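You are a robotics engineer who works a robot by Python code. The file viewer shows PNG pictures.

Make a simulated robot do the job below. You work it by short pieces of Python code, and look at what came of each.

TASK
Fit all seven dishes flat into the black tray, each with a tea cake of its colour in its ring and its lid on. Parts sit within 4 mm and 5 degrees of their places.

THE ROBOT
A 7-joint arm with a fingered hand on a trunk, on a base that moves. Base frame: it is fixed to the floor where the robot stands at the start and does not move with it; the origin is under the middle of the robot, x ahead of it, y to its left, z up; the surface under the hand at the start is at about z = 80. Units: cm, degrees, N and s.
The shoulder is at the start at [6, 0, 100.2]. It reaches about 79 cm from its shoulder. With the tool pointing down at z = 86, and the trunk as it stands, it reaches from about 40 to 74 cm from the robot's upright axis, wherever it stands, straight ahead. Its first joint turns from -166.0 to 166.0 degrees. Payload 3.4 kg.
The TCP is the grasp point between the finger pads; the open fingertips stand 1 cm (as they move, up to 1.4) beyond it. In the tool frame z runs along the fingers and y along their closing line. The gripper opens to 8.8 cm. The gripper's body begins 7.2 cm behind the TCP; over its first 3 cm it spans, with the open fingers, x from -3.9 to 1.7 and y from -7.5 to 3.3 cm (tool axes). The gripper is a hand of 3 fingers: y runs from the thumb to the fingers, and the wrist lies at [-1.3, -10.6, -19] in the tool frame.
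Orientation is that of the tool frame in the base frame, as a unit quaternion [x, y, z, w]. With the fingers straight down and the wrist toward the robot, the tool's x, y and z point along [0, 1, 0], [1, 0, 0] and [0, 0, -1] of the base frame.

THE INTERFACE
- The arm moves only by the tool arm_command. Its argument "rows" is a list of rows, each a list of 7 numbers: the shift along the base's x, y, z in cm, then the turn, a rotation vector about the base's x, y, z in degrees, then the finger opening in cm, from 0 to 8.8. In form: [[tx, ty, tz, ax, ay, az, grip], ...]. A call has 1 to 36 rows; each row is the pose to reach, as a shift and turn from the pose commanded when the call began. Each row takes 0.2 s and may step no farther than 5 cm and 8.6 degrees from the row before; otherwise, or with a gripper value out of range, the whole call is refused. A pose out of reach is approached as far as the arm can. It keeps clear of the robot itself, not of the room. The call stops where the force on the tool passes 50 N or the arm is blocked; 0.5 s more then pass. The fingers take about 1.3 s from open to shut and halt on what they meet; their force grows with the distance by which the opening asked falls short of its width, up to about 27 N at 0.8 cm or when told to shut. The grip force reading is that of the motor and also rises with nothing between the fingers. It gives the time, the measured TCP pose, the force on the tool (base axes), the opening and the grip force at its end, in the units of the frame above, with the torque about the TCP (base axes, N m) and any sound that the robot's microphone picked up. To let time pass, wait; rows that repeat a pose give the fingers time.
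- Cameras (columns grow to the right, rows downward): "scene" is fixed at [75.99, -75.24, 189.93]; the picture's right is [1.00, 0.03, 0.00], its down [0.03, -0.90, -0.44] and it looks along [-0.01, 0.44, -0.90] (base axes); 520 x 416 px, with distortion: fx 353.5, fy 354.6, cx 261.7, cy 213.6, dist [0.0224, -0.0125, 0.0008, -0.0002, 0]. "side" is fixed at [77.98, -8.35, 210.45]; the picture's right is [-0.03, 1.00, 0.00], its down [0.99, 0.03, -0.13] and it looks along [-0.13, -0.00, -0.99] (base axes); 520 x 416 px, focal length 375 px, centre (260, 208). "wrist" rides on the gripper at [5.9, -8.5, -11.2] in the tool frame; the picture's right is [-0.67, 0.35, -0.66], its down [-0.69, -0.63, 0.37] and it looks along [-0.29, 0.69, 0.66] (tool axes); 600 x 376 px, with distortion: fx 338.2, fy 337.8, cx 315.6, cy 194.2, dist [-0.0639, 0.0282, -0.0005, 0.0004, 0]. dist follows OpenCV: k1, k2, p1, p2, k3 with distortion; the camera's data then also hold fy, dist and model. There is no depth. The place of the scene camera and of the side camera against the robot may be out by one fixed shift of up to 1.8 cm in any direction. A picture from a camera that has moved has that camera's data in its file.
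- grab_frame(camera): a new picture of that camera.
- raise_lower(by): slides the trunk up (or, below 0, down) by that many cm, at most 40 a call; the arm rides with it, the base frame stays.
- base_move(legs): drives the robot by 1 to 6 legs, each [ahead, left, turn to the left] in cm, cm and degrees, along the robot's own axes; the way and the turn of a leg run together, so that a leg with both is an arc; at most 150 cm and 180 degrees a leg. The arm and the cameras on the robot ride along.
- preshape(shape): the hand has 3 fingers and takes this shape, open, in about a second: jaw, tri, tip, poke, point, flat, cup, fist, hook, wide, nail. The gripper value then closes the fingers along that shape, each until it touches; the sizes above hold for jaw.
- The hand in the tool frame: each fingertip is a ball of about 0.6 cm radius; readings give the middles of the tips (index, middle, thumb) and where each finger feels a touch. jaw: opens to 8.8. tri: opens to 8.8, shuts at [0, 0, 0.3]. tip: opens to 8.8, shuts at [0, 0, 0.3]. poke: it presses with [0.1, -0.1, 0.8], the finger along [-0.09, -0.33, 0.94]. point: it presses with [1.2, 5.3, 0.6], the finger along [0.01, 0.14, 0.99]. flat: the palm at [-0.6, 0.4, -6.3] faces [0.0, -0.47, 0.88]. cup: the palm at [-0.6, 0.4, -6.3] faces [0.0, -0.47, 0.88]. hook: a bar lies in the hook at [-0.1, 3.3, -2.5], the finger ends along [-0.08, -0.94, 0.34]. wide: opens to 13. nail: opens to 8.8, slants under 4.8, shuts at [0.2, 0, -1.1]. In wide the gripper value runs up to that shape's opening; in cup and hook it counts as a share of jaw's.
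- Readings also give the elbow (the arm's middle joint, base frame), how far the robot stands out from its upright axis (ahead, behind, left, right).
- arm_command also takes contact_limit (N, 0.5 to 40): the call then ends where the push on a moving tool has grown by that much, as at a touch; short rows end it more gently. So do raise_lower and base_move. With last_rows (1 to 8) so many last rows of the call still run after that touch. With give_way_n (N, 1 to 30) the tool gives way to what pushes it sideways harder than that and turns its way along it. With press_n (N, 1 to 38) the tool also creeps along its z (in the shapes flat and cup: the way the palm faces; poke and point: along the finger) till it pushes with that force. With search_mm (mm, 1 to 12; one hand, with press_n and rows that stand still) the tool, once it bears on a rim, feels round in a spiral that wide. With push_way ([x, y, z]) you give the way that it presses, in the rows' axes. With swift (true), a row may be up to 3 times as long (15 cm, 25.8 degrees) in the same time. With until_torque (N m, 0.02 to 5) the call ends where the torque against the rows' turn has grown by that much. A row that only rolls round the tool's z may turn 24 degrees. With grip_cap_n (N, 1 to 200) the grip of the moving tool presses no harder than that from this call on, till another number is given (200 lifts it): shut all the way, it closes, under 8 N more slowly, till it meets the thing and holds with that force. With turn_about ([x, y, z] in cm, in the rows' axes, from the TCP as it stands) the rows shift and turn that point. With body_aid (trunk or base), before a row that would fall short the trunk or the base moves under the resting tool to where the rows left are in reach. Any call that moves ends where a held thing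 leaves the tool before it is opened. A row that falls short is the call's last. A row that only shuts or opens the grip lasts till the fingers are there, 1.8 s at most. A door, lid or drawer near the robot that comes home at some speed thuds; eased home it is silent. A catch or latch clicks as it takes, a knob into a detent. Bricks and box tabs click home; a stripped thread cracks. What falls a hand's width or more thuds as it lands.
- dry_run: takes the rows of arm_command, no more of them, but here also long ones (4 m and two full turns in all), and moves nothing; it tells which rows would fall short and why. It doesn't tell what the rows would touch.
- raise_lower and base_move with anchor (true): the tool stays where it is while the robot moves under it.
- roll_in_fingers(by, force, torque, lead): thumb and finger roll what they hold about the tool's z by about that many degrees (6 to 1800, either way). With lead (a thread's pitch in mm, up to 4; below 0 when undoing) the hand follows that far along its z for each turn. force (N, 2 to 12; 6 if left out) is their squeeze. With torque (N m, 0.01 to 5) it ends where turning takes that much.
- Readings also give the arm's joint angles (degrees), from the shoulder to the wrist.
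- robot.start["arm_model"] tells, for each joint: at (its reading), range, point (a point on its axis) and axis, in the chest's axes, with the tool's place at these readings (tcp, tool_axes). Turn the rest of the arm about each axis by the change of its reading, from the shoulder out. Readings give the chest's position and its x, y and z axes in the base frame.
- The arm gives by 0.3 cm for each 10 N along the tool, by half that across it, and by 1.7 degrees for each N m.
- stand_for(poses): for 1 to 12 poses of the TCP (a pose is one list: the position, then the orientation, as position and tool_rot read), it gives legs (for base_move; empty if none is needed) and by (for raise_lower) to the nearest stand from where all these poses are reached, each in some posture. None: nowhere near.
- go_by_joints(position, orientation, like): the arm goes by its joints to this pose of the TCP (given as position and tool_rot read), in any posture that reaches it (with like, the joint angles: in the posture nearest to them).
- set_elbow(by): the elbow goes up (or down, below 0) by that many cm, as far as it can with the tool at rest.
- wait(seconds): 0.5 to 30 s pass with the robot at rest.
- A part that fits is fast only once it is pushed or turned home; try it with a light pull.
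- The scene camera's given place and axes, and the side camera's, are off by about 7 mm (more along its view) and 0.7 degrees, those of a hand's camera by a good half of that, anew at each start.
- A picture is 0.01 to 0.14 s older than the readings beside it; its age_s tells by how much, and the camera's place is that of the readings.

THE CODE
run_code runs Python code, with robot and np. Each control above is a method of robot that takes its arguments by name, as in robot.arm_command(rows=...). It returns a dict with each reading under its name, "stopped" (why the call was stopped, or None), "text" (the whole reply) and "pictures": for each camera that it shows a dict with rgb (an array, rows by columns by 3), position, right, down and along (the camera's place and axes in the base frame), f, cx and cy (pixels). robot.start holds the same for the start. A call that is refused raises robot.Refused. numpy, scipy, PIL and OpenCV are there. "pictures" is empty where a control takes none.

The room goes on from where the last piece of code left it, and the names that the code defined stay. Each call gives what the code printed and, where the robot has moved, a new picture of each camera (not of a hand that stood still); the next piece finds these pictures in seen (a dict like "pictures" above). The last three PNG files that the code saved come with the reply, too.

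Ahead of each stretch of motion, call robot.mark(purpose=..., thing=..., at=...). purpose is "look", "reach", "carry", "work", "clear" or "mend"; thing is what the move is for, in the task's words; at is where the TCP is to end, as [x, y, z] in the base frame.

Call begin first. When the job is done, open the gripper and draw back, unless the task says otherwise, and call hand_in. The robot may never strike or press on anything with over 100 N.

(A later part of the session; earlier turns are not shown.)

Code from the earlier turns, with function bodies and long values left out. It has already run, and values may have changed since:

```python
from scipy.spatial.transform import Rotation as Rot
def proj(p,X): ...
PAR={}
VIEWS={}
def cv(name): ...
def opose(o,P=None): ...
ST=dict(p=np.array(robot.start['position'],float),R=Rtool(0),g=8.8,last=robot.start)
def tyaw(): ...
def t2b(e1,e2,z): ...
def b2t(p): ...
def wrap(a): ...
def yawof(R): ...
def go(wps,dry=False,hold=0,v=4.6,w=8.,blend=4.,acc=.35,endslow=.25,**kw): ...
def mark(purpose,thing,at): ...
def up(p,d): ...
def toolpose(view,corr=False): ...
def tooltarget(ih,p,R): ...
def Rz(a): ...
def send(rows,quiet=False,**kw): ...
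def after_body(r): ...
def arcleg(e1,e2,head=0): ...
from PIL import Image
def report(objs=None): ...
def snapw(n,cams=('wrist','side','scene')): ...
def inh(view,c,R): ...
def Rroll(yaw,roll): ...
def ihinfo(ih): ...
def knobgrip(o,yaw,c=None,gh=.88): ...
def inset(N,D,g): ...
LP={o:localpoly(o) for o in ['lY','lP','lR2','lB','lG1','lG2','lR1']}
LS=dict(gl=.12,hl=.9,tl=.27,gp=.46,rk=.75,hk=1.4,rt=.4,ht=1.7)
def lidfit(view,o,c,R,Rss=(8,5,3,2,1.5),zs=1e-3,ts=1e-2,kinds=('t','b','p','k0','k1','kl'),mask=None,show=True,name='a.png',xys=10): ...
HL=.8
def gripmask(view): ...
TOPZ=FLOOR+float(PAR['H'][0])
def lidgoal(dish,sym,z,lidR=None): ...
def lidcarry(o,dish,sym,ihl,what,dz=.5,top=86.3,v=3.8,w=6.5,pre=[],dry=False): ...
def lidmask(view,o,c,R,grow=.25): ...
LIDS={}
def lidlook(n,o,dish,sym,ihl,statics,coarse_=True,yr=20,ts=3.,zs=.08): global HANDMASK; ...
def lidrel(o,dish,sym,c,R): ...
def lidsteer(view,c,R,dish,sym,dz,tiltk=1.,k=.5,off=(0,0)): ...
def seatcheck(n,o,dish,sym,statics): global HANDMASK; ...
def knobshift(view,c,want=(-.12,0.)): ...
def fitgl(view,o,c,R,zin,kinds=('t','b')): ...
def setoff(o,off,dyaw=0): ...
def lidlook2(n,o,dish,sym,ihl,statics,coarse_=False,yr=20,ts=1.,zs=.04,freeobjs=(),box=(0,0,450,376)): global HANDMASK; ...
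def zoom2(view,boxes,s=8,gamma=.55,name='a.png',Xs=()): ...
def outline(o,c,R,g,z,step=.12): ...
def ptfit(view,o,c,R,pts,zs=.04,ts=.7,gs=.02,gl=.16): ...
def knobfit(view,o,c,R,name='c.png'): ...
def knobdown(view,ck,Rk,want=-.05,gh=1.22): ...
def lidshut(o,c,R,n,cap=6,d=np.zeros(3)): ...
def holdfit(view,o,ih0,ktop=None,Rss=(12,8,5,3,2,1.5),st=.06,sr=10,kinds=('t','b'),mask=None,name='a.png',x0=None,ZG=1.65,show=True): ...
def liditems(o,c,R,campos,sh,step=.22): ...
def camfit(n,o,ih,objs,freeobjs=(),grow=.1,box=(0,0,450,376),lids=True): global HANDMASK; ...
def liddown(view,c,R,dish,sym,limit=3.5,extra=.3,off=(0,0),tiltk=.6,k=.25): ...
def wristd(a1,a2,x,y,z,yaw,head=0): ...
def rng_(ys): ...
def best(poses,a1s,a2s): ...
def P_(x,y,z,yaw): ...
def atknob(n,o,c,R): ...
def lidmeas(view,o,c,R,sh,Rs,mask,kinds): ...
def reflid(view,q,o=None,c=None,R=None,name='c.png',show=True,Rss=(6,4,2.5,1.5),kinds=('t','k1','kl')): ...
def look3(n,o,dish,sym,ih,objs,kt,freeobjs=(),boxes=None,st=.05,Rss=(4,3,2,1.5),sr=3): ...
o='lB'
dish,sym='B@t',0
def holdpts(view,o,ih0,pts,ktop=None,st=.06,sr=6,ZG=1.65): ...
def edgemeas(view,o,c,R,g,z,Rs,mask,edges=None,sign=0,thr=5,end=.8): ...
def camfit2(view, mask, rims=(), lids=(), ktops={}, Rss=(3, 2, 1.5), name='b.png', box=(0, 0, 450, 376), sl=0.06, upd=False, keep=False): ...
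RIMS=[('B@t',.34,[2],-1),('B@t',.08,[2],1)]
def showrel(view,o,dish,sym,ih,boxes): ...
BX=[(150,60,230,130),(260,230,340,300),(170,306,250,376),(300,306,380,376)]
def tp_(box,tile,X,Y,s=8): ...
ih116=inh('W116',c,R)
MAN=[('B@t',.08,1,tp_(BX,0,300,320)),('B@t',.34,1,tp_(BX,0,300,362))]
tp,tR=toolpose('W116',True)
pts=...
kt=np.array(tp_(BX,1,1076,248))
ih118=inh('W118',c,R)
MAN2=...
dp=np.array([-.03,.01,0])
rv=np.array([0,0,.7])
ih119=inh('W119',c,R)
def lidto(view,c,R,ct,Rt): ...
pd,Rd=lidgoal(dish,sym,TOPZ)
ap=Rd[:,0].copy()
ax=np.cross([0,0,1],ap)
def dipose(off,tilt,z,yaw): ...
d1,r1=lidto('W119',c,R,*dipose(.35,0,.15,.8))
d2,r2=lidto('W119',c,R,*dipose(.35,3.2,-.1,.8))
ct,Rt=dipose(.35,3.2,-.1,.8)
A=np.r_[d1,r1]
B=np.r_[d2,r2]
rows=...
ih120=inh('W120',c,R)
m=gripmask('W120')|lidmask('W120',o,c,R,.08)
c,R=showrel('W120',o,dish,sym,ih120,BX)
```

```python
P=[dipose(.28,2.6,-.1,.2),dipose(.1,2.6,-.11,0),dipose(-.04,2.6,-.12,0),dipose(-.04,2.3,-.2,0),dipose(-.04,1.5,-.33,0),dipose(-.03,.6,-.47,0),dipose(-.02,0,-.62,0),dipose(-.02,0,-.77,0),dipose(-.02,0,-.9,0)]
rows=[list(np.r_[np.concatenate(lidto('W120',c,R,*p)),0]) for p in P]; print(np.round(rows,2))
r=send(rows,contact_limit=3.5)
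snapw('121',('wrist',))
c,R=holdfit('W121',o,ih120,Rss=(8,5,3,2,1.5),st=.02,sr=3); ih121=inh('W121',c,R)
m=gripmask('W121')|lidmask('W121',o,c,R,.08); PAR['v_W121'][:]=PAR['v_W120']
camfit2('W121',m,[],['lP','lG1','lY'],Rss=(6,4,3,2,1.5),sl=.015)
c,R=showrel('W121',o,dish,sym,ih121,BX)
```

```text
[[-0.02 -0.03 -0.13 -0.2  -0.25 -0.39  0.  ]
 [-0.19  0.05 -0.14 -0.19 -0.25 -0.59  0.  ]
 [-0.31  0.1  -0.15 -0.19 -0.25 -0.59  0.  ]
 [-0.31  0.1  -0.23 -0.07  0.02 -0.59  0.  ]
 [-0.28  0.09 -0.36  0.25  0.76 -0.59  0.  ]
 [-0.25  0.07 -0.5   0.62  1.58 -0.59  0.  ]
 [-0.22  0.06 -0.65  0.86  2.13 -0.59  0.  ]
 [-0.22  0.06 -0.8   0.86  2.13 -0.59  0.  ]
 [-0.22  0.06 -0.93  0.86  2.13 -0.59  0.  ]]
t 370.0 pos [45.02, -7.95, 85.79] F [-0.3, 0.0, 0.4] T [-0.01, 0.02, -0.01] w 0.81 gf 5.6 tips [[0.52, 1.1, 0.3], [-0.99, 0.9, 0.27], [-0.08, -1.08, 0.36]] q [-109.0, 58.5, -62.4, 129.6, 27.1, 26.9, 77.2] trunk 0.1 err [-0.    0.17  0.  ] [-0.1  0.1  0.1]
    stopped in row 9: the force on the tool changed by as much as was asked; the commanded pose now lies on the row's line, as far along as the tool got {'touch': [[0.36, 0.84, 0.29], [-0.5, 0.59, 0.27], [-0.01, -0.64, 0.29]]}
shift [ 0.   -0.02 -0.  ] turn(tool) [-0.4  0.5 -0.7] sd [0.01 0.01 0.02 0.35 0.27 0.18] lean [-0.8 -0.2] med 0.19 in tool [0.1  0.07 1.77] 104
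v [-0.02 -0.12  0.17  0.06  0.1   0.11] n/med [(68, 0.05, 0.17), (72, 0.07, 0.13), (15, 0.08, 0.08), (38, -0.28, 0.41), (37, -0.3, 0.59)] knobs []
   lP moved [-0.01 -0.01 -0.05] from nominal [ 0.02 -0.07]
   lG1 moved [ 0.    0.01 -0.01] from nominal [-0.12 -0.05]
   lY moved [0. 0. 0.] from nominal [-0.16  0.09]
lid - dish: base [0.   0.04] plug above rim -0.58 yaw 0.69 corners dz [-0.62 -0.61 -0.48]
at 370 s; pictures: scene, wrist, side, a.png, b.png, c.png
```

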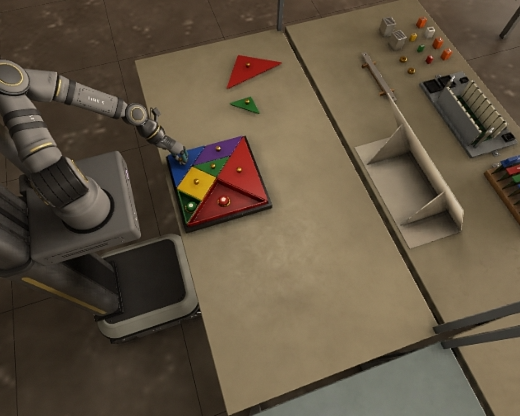

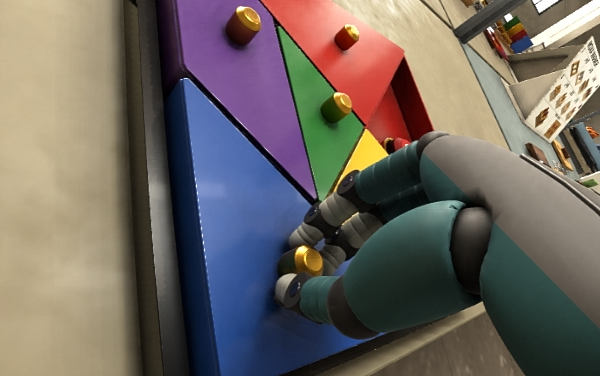

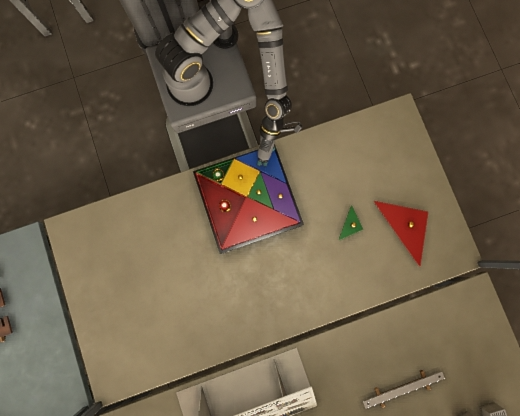

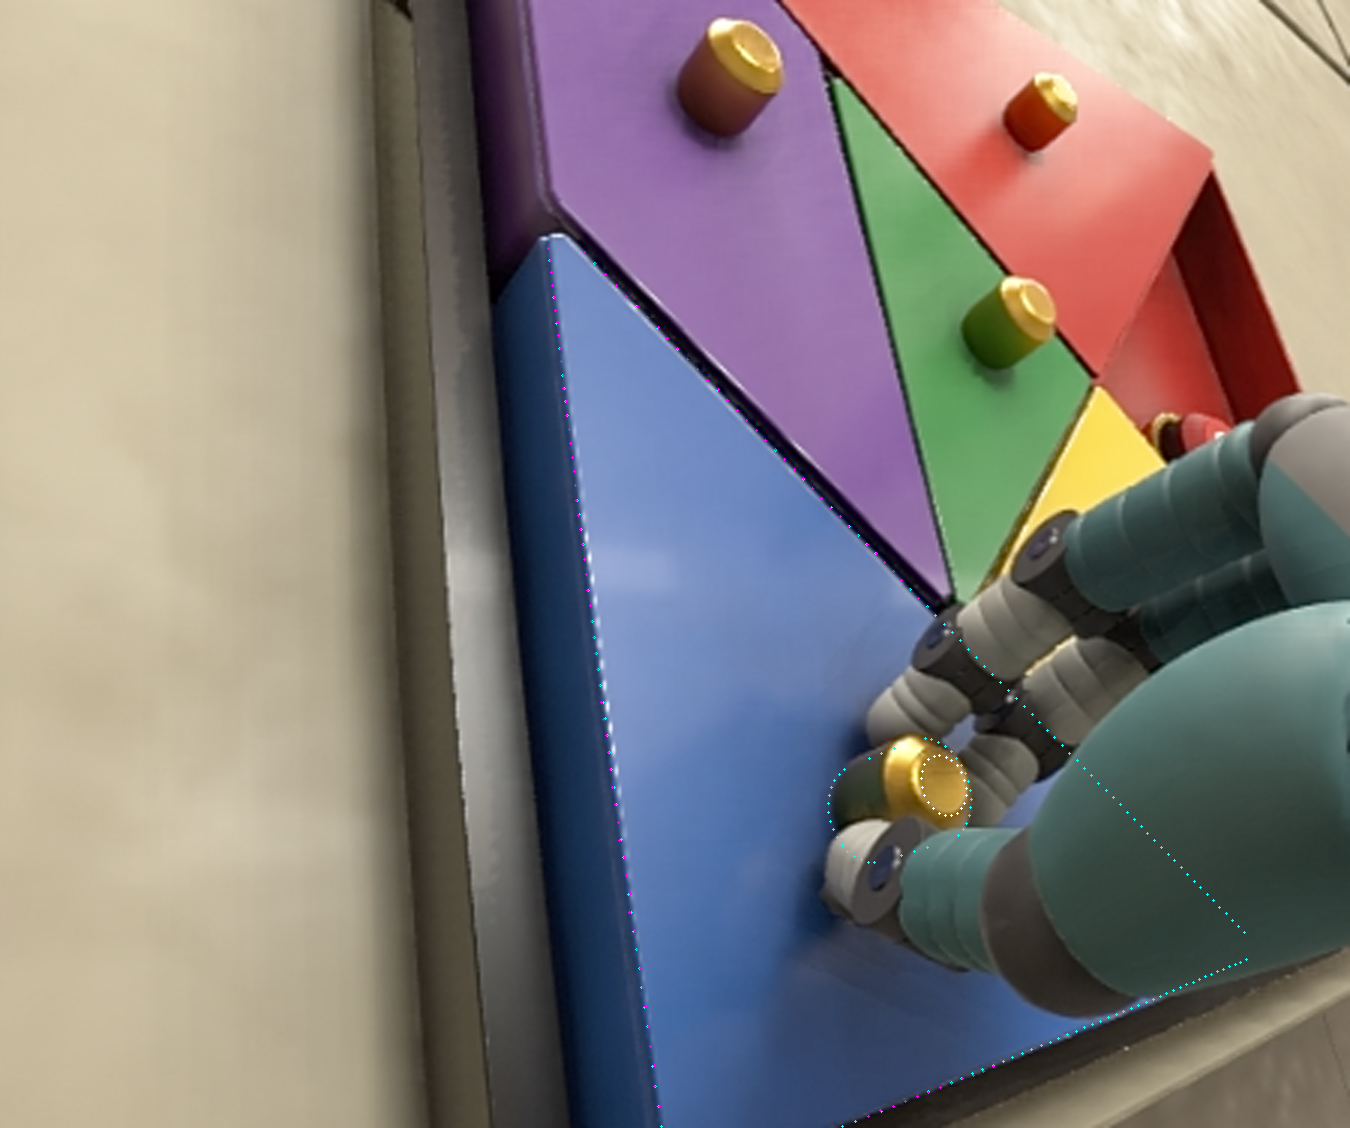

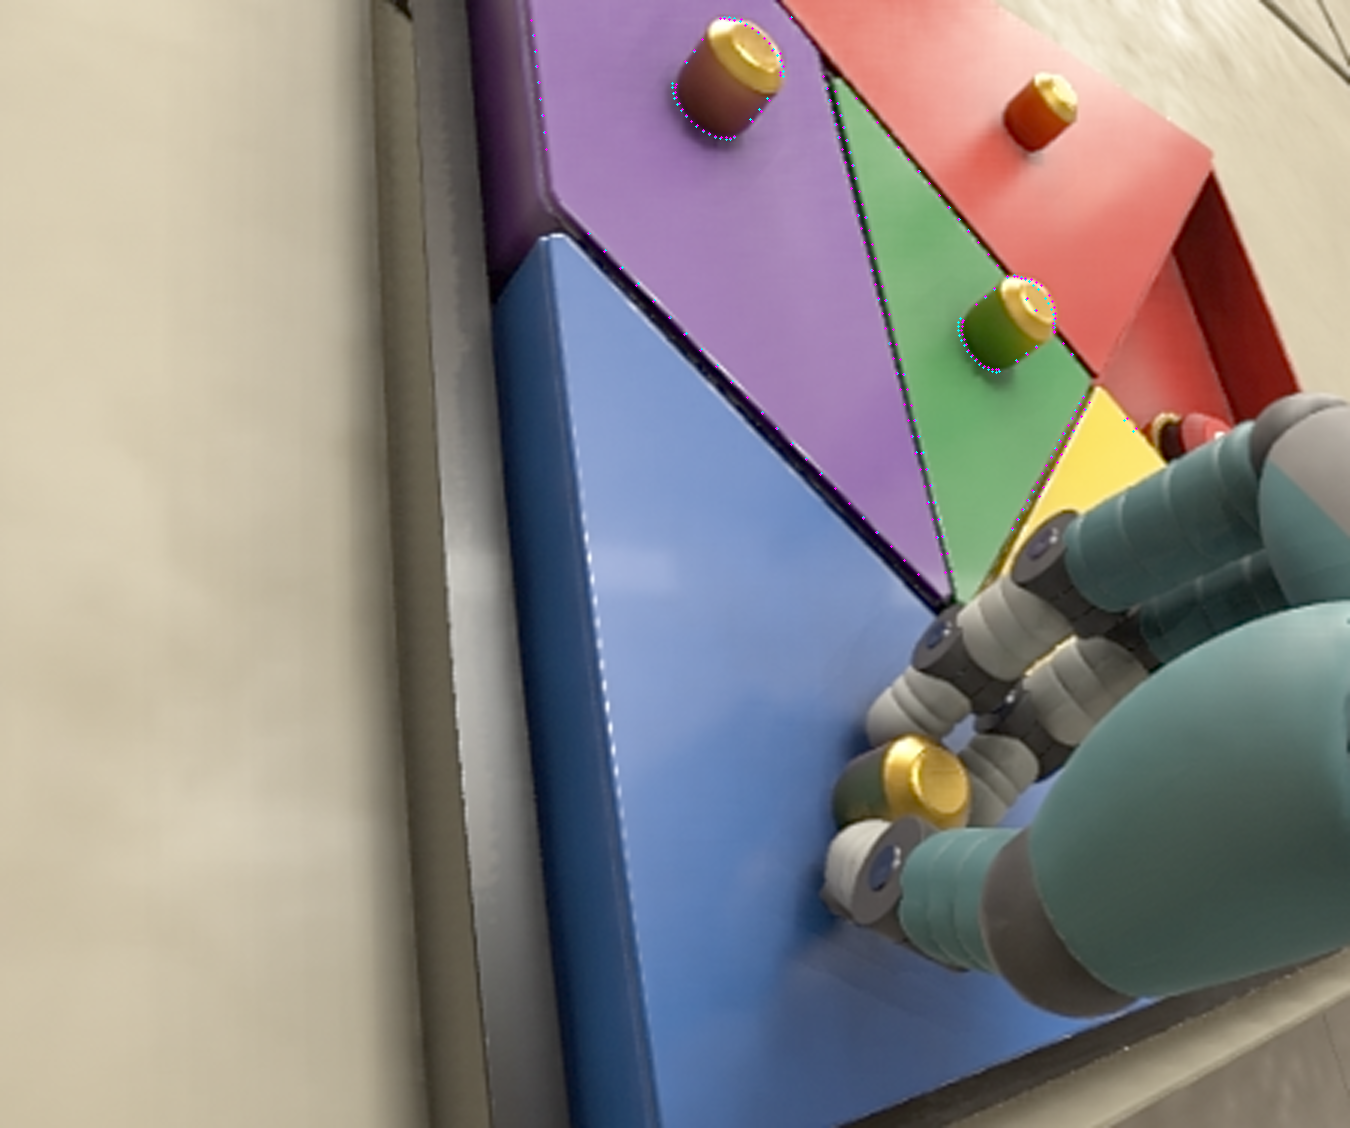

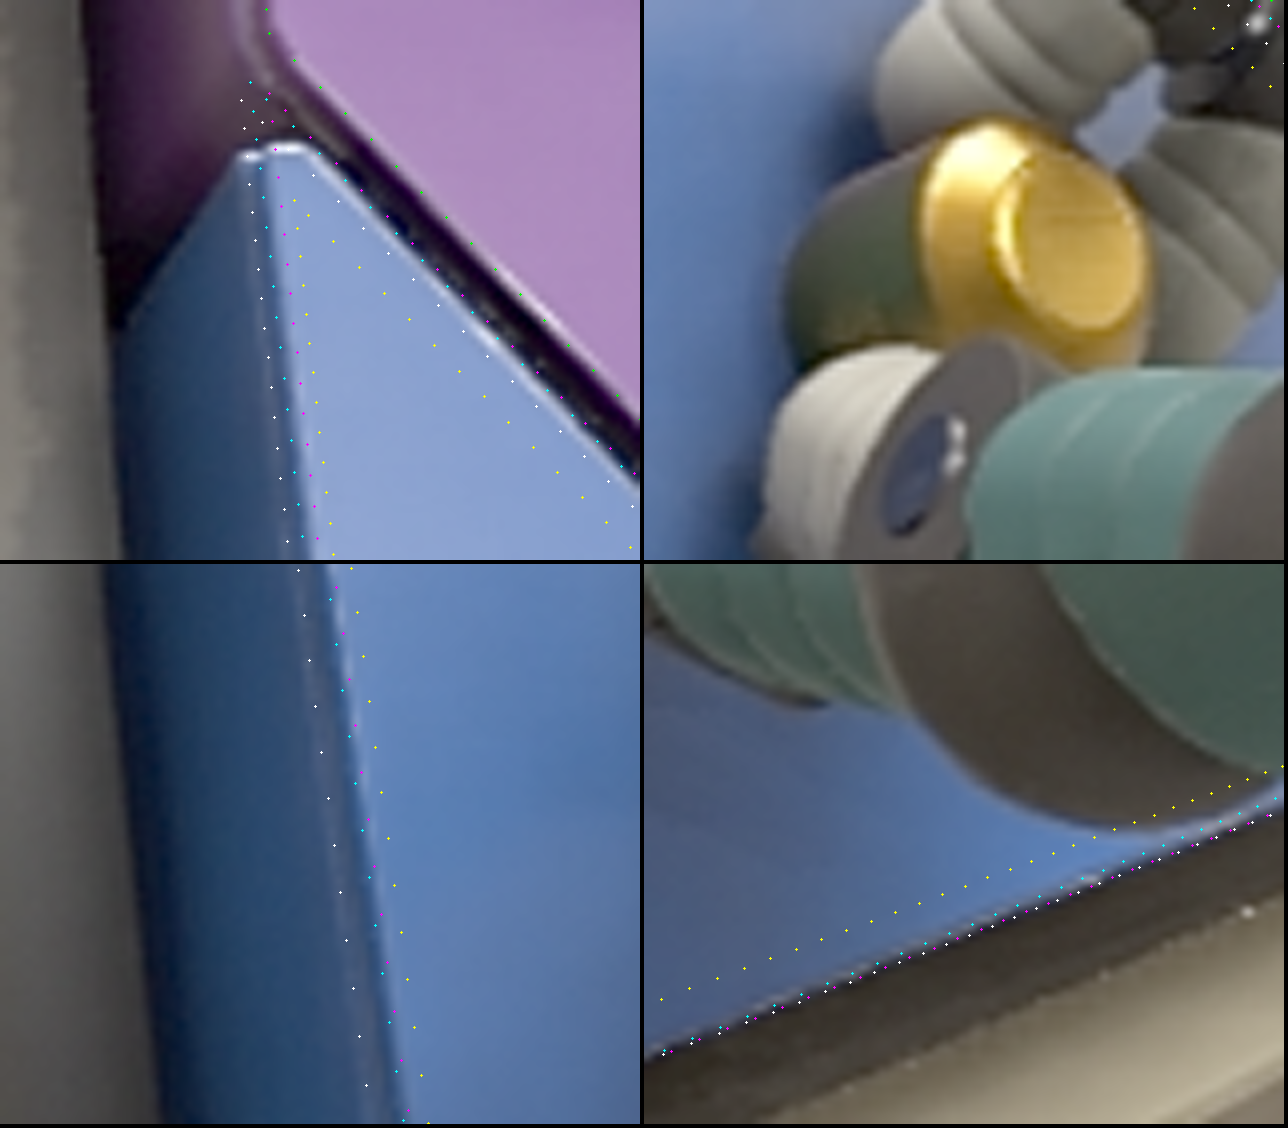

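```python
LIDS['lB']=(np.r_[c[:2],TOPZ-.57],Rz(.4)@Rd)
mark('clear','lid of the blue dish',np.r_[ST['p'][:2],89.4])
r=send([[0,0,0,0,0,0,2.6]])
S2=(-30,33); bb=b2t(np.array(ST['last']['robot x, y, heading'][:2]))
o='lG2'; pk,Rk=knobgrip(o,-35); sh=t2b(*S2,0)-t2b(*bb,0); p0,R0=ST['p'].copy(),ST['R'].copy(); tgt=up(pk,7.6)-sh
W=[(np.r_[p0[:2],89.4],R0,2.8,1.5),(tgt,Rk,3.6)]
t=robot.dry_run(rows=go(W,dry=True))['text']; assert 'every row' in t
mark('reach','lid of a small green dish',pk)
r=go(W); snapw('122')
leg=arcleg(*S2,0); print(leg)
r=robot.base_move(legs=[leg]); after_body(r)
snapw('123')
TOPONLY=False
c,R=opose(o); c,R,ms=lidfit('W123',o,c,R,Rss=(20,16,12,8,5,3,2,1.5),kinds=('t','b','k0','kl'))
```

```text
t 371.3 pos [45.03, -7.72, 85.79] F [0.28, 0.05, 0.01] T [0.0, 0.0, 0.01] w 2.38 gf 0.0 tips [[0.58, 1.9, 0.3], [-1.04, 1.87, 0.34], [-0.04, -1.83, 0.29]] q [-108.9, 58.6, -62.3, 129.4, 27.1, 27.0, 77.3] trunk 0.1 err [0.01 0.4  0.  ] [-0.1  0.1  0.1]
9 every row is in reach
t 374.3 pos [65.92, -18.96, 89.56] F [0.5, -1.2, 0.1] T [0.0, -0.02, 0.01] w 3.37 gf 0.1 tips [[0.47, 2.3, 0.46], [-1.0, 2.28, 0.3], [-0.05, -2.36, 0.32]] q [-47.8, 39.6, -47.8, 118.9, 11.7, 5.8, 38.0] trunk 0.1 err [-0.1   0.15 -0.12] [ 0.1  0.1 -0. ]
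[15.2, 38.98, -0.42]
t 377.1 pos [67.2, 21.8, 89.45] F [0.0, -0.2, 0.3] T [0.0, -0.01, -0.02] w 3.37 gf 0.1 tips [[0.47, 2.3, 0.46], [-1.0, 2.28, 0.3], [-0.05, -2.36, 0.32]] q [-48.0, 39.8, -47.9, 118.9, 11.7, 5.9, 38.1] trunk 0.1 err [0. 0. 0.] [0. 0. 0.]
   base [19.37, 6.36, 20.2] tray axes [-29.   32.7] -0.9 stands out [54.6, 27.5, 27.6, 27.4] chest [19.26, 6.55, 111.55]
lid [20.47 30.92] z 80.08 yaw 49.39 lean [ 0. -0.] med 0.6 in tool [ 0.53 -1.2   9.39] rel yaw 85.62 {'b0': 22, 't1': 36, 't2': 37, 'k0': 16, 'kl': 6}
at 377 s; pictures: scene, wrist, side, a.png
```

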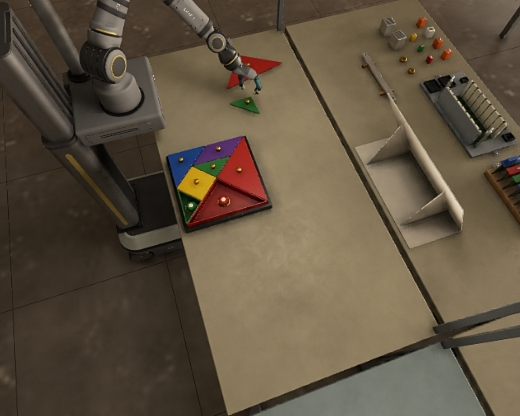

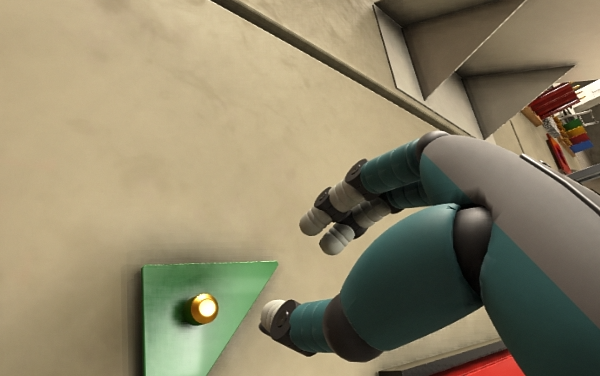

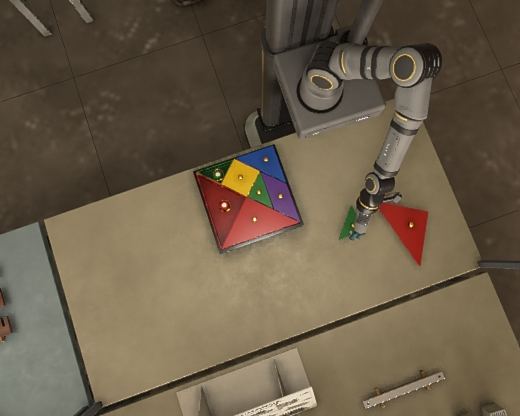

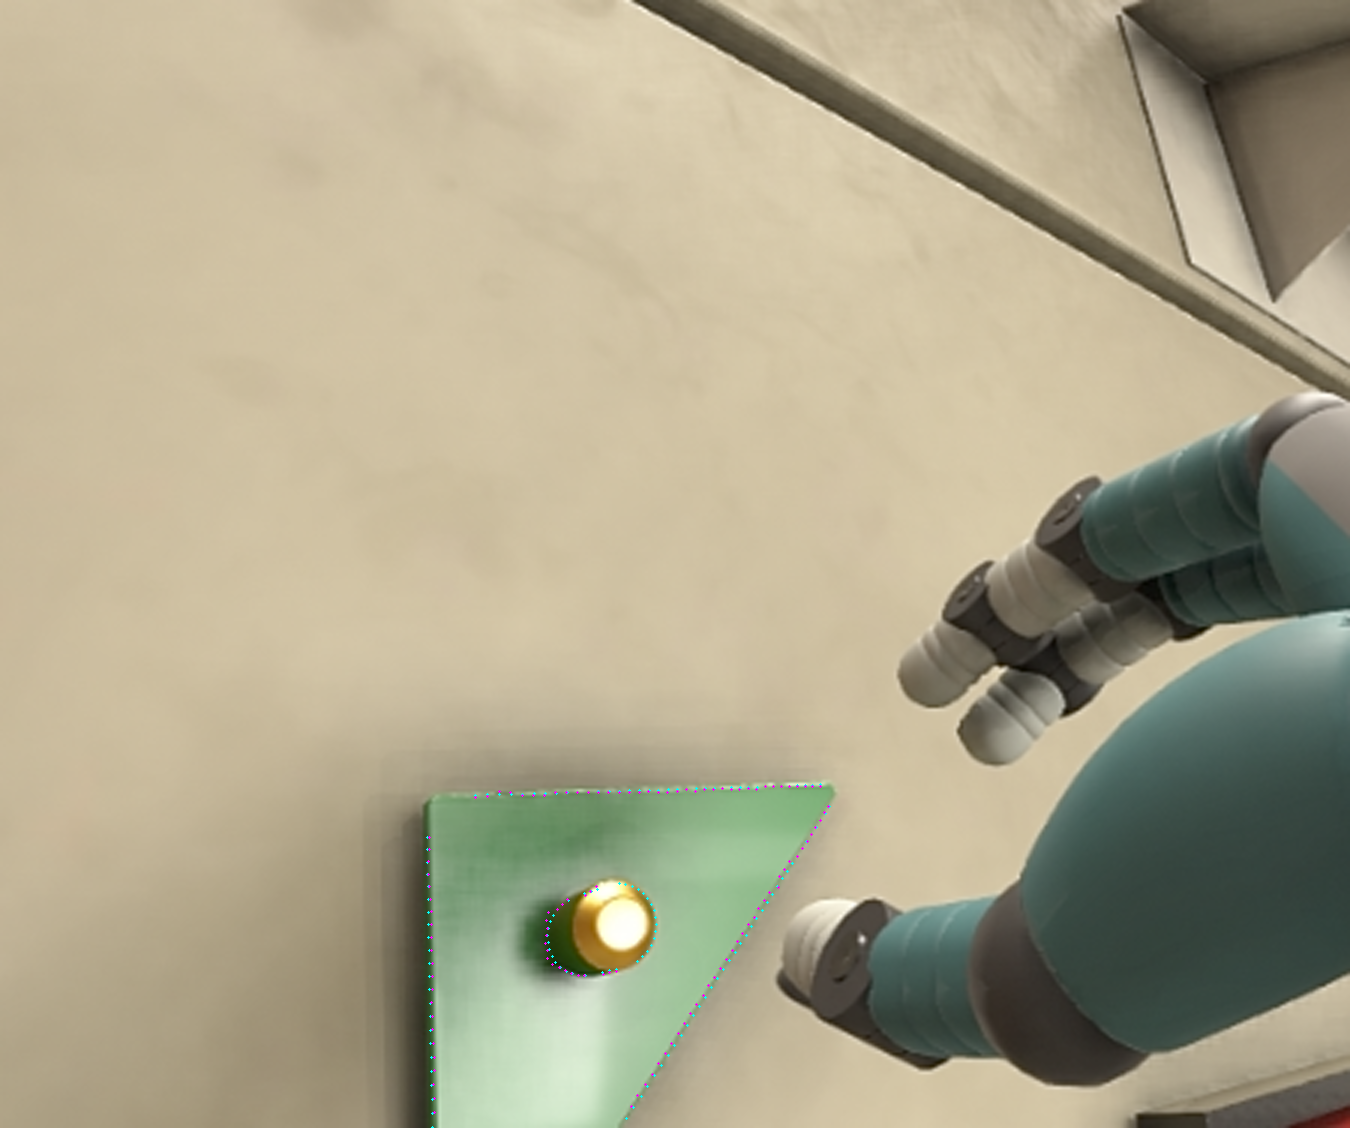

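```python
tp,tR=toolpose('W123'); c[2]=tp[2]-9.42; ck=knobfit('W123',o,c,R)
r=knobdown('W123',ck,Rk,gh=1.2); snapw('124',('wrist',))
tp,tR=toolpose('W124'); c=tp+tR@np.array([0,0,2.]); 
TOPONLY=True; DOUBLE=False
ck=knobfit('W124',o,c,R); ck=knobfit('W124',o,ck,R); d,k=knobshift('W124',ck,(-.05,0.))
c,R,ms=lidfit('W124',o,ck,R,Rss=(5,3,2,1.5),kinds=('t','k0','kl','k1'),zs=.08)
```

```text
knob in tool [ 0.7  -1.3   9.43] 37
t 380.7 pos [66.14, 22.74, 82.04] F [-0.5, -0.6, -0.1] T [-0.05, 0.0, 0.01] w 2.93 gf 0.0 tips [[0.44, 2.14, 0.23], [-0.87, 2.16, 0.29], [-0.04, -2.18, 0.2]] q [-43.9, 51.5, -39.0, 116.8, 15.7, -3.3, 41.2] trunk 0.1 err [ 0.03 -0.14  0.01] [-0.2  0.1 -0.3]
knob in tool [-0.2   0.13  2.  ] 38
knob in tool [-0.2   0.14  2.  ] 37
knob in tool [-0.2   0.14  2.  ] shift [ 0.1  -0.18  0.  ]
lid [20.5  31.01] z 80.14 yaw 49.22 lean [ 0. -0.] med 0.27 in tool [-0.15  0.06  1.95] rel yaw 84.58 {'t0': 26, 't1': 5, 't2': 13, 'k0': 10, 'kl': 2}
at 381 s; pictures: scene, wrist, side, c.png, a.png
```

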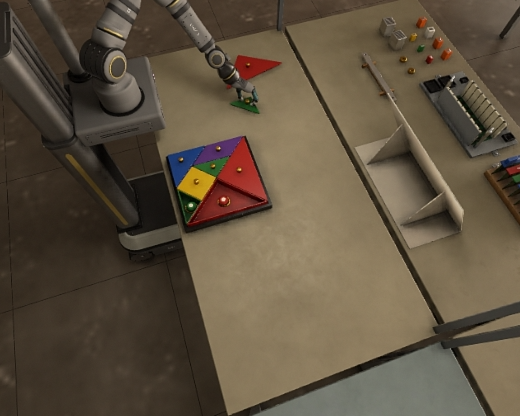

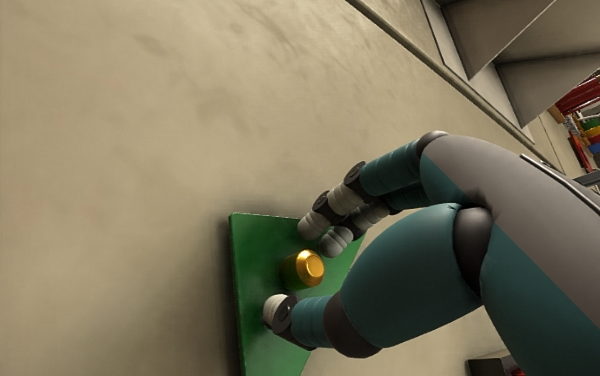

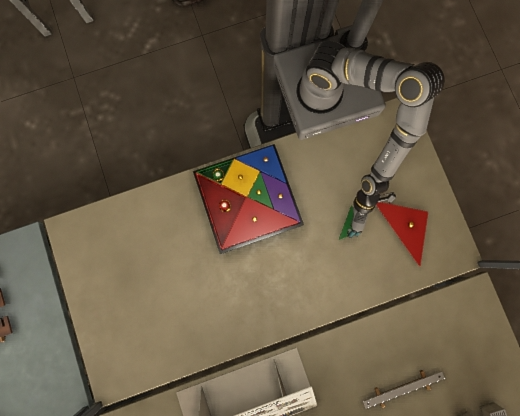

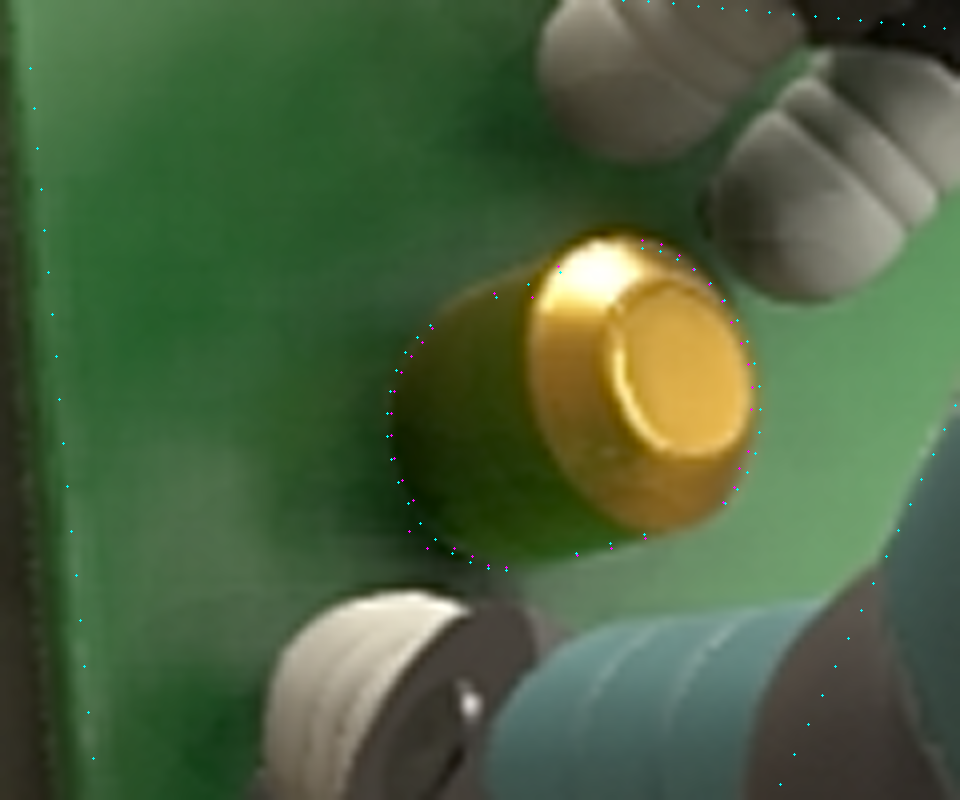

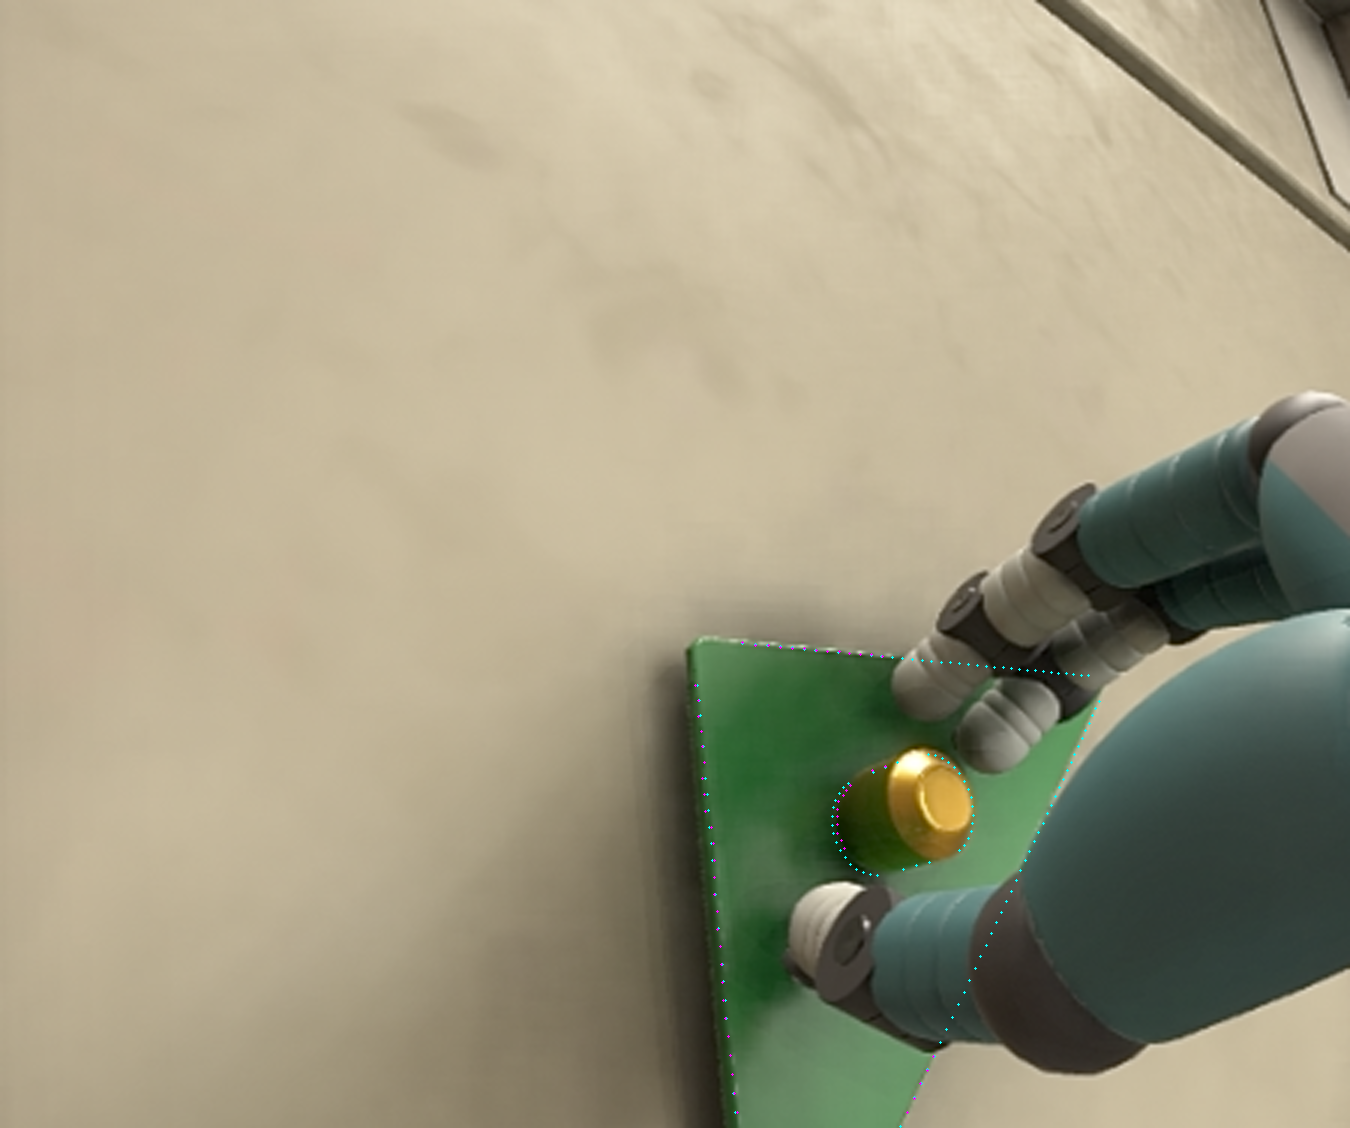

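```python
d=np.array([.06,-.12,0]); r=send([list(np.r_[d*.6,0,0,0,2.8]),list(np.r_[d,0,0,0,2.6])]); snapw('125',('wrist',))
tp,tR=toolpose('W125'); c=tp+tR@np.array([-.05,0,1.97]); ck=knobfit('W125',o,c,R); d,k=knobshift('W125',ck,(-.05,0.))
assert -.2<k[0]<.13
c,R,ms=lidfit('W125',o,ck,R,Rss=(3,2,1.5),kinds=('t','k0','kl','k1'),zs=.08,show=False)
ihl=lidshut(o,c,R,'126',cap=5.5)
```

```text
t 381.3 pos [66.09, 22.74, 82.08] F [-0.4, 0.4, -0.8] T [0.01, -0.05, -0.02] w 2.56 gf 0.1 tips [[0.49, 1.87, 0.35], [-0.93, 1.91, 0.28], [0.04, -2.01, 0.29]] q [-43.4, 51.4, -38.9, 116.8, 15.6, -3.5, 41.1] trunk 0.1 err [-0.08 -0.02  0.05] [-0.1  0.1 -0.3]
knob in tool [-0.04 -0.01  1.97] 38
knob in tool [-0.04 -0.01  1.97] shift [-0.01  0.01  0.  ]
t 382.7 pos [66.09, 22.75, 82.07] F [-0.08, -0.27, 0.12] T [-0.02, 0.01, 0.0] w 0.84 gf 4.1 tips [[0.49, 1.07, 0.45], [-1.01, 1.09, 0.32], [-0.12, -1.13, 0.27]] q [-43.4, 51.4, -38.9, 116.8, 15.6, -3.5, 41.1] trunk 0.1 err [-0.08 -0.01  0.04] [-0.2  0.1 -0.3]
    None {'touch': [[0.29, 0.7, 0.44], [-0.69, 0.69, 0.36], [-0.13, -0.68, 0.32]]}
lid [20.6  30.94] z 80.15 yaw 52.45 lean [0. 0.] med 0.23 in tool [-0.17  0.14  1.95] rel yaw 87.73 {'t0': 26, 't1': 4, 't2': 13}
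at 383 s; pictures: scene, wrist, side, c.png
```

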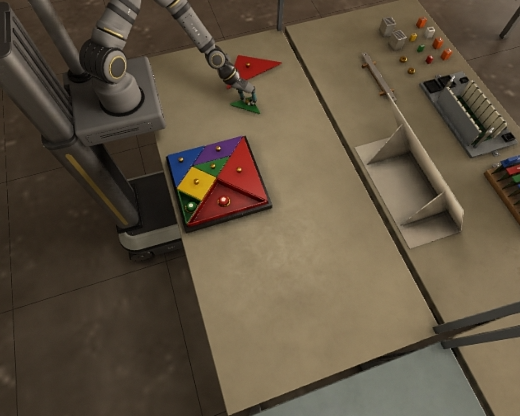

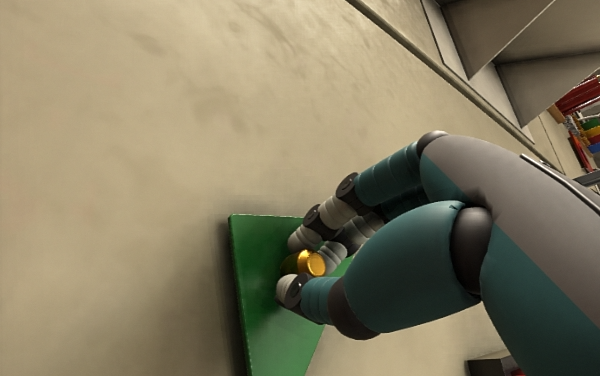

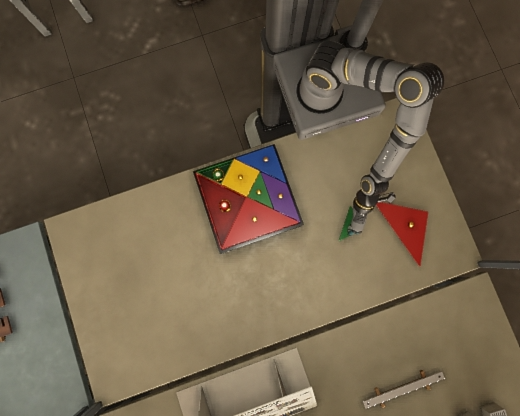

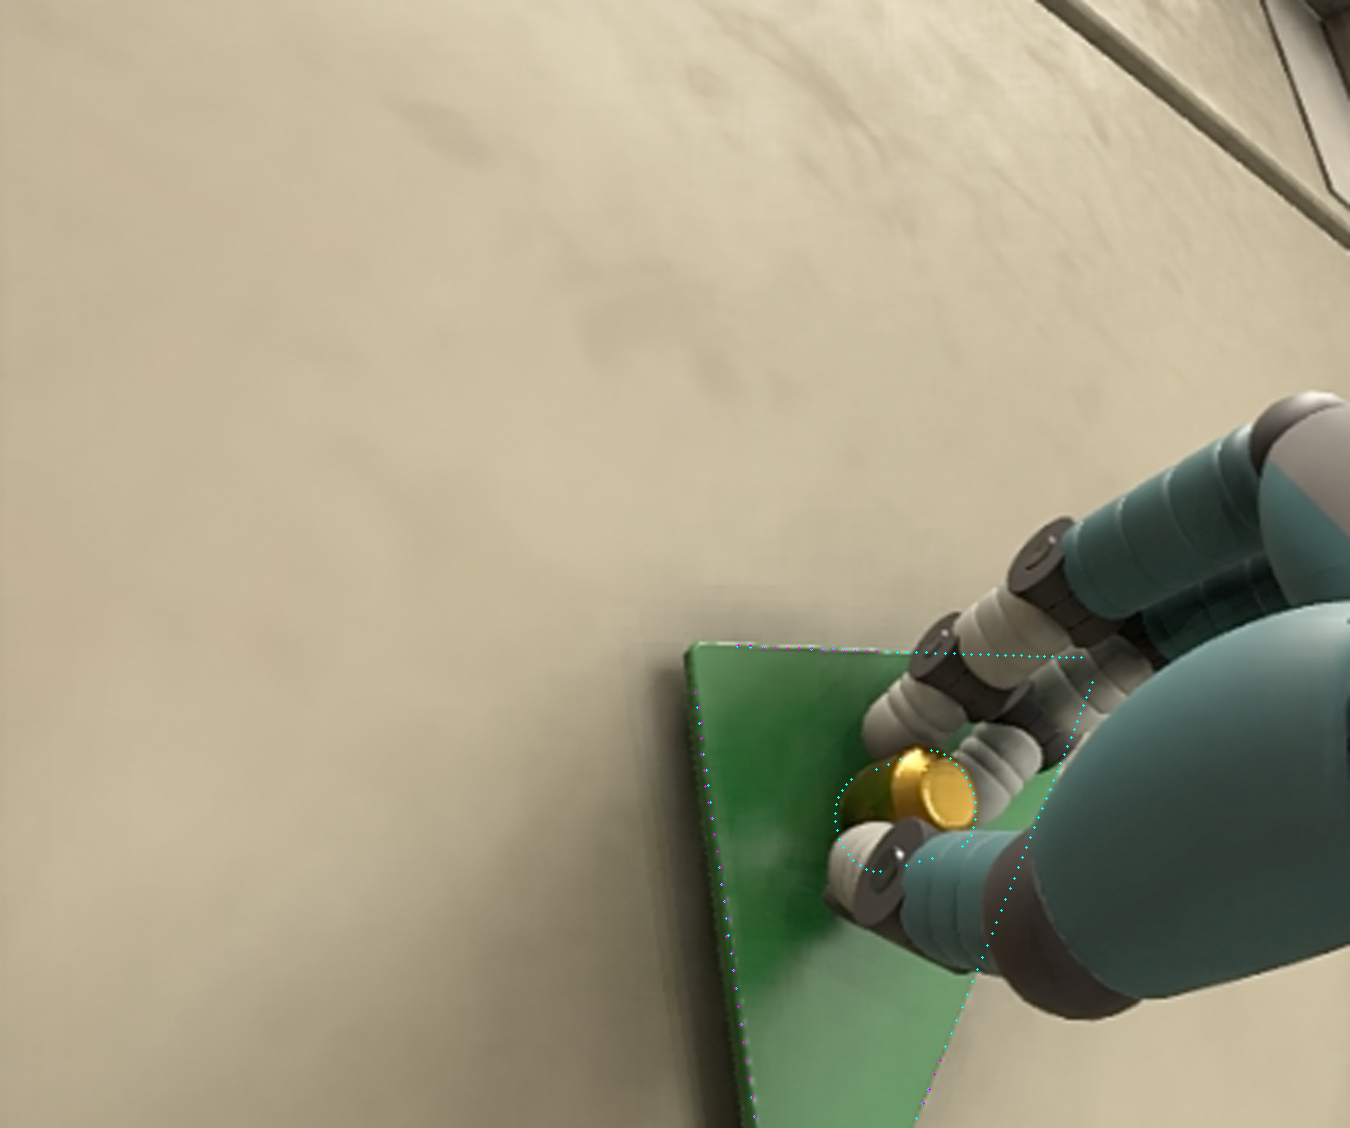

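```python
import inspect
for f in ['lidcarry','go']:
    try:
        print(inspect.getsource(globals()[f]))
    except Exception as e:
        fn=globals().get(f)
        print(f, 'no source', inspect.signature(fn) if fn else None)
print(o,ihl,ST['p'],ST['g'])
report(['Y','B','G1@t','R1@t','P','G2@t','R2@t']) if False else None
print([k for k in PAR if not k.startswith('v_')])
print(LIDS.keys())
```

```text
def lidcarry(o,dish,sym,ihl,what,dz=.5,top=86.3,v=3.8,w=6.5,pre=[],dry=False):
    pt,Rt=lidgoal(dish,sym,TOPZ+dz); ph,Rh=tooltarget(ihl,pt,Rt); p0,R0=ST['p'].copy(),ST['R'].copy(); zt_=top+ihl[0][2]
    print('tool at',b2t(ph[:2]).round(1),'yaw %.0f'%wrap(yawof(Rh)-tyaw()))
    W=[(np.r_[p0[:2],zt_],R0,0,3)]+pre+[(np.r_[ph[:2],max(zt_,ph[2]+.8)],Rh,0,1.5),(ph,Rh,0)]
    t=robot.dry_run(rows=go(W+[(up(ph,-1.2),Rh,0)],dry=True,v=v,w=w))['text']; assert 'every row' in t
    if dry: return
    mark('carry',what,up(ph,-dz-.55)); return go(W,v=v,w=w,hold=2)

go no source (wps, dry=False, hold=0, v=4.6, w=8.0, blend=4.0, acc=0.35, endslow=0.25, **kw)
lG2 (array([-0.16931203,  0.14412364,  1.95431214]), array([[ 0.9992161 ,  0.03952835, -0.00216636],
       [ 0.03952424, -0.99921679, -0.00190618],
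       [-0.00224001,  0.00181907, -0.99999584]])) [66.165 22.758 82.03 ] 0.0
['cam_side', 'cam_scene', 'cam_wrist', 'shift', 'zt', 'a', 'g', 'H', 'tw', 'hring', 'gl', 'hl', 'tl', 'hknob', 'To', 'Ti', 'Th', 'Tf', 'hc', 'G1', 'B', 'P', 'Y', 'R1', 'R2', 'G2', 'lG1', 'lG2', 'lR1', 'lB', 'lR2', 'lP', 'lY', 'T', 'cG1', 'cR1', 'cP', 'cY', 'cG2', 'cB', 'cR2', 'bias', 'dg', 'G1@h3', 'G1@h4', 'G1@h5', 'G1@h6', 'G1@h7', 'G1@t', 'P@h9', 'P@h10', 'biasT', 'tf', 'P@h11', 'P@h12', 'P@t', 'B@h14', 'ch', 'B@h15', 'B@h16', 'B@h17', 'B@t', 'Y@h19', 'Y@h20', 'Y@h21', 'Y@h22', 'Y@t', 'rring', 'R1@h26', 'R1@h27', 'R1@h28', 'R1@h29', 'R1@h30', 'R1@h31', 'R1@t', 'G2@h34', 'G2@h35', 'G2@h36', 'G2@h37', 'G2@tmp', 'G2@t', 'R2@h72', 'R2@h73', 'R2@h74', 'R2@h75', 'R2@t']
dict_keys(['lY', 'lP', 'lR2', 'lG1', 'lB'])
at 383 s; pictures: none, as the robot has not moved
```

```python
dish='G2@t'; sym=0
pt,Rt=lidgoal(dish,sym,TOPZ+.7); ph,Rh=tooltarget(ihl,pt,Rt)
print(b2t(ph[:2]),ph,wrap(yawof(Rh)-tyaw()), b2t(ST['p'][:2]), wrap(yawof(ST['R'])-tyaw()))
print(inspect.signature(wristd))
for (a,b,yaw) in [(20.6,30.9,-35),(12,20,-48),(5,10,-60),(-3,2,-73),(-11,-7,-87)]:
    print(a,b,yaw,wristd(-29,32.7,a,b,89.5,yaw))
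for pre in ([],[(t2b(5,9,89.5),Rroll(-60,0),0,8)]):
    try:
        lidcarry(o,dish,sym,ihl,'lid of a small green dish',dz=.7,top=87.5,pre=pre,dry=True); print('ok')
    except AssertionError as e: print('fail')
print(ST['last']['joint_angles'] if 'joint_angles' in ST['last'] else ST['last'].keys())
```

```text
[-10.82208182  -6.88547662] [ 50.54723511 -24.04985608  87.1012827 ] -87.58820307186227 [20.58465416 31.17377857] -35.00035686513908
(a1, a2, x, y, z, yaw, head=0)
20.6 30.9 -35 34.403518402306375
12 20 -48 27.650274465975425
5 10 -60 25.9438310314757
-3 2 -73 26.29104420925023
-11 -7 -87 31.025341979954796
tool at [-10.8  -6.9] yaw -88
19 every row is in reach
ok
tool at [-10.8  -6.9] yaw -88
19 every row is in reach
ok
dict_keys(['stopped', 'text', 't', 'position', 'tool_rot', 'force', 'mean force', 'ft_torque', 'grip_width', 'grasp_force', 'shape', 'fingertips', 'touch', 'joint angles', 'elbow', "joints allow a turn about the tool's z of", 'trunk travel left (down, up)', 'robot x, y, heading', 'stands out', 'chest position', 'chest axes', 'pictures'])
at 383 s; pictures: scene, wrist, side
```

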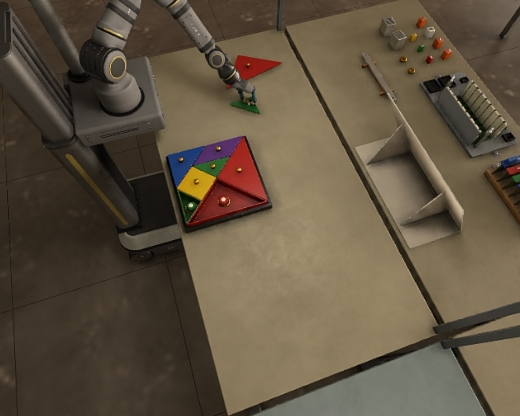

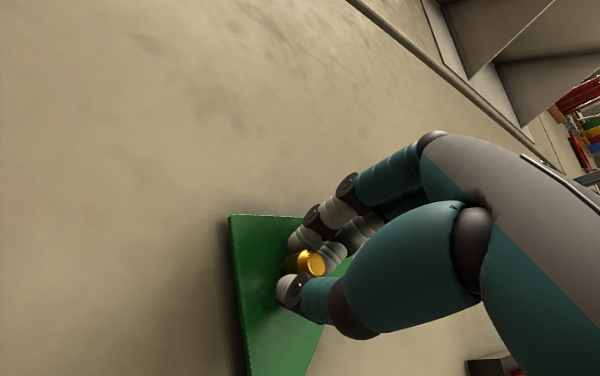

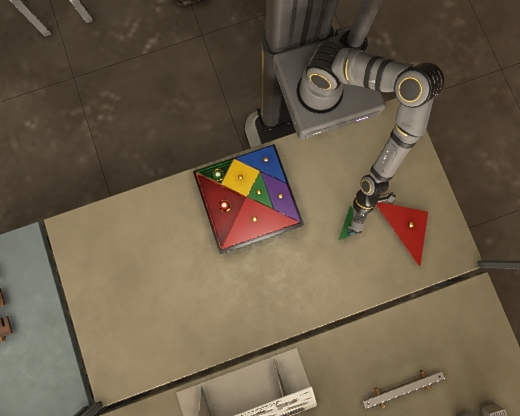

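```python
print([round(wristd(-29,32.7,a,b,89.5,y),1) for a,b,y in [(14,18,-47),(7.5,6,-60),(-2,-.5,-74)]])
pre=[(t2b(7.5,5,89.5),Rroll(-61,0),0,8)]
r=lidcarry(o,dish,sym,ihl,'lid of a small green dish',dz=.7,top=87.5,pre=pre)
snapw('127'); w='W127'
tp,tR=toolpose(w); c,R=tp+tR@ihl[0],tR@ihl[1]
print(proj(cv(w),(c+R@np.array([0,0,HL+LS['ht']]))[None]))
Image.fromarray(VIEWS[w]['rgb']).resize((1500,940),Image.BICUBIC).save('a.png')
```

```text
[np.float64(30.0), np.float64(30.3), np.float64(28.9)]
tool at [-10.8  -6.9] yaw -88
19 every row is in reach
t 387.7 pos [50.37, -24.32, 87.18] F [-0.14, -0.16, -0.52] T [0.04, -0.02, 0.02] w 0.77 gf 6.2 tips [[0.49, 0.89, 0.39], [-0.83, 1.07, 0.33], [-0.04, -1.1, 0.43]] q [39.2, 31.9, -31.4, 128.3, -7.5, -10.7, 32.9] trunk 0.1 err [-0.18 -0.27  0.08] [ 0.2 -0.2 -0.1]
    None {'touch': [[0.3, 0.7, 0.29], [-0.66, 0.71, 0.3], [-0.06, -0.69, 0.3]]}
[[315.87347503 265.34032239]]
Traceback (most recent call last):
  File "code199", line 7, in <module>
    Image.fromarray(VIEWS[w]['rgb']).resize((1500,940),Image.BICUBIC).save('a.png')
    ~~~~~~~~~~~~~~~^^^^^^^^^^^^^^^^^
TypeError: Cannot handle this data type: (1, 1, 3), <f4
at 388 s; pictures: scene, wrist, side
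```

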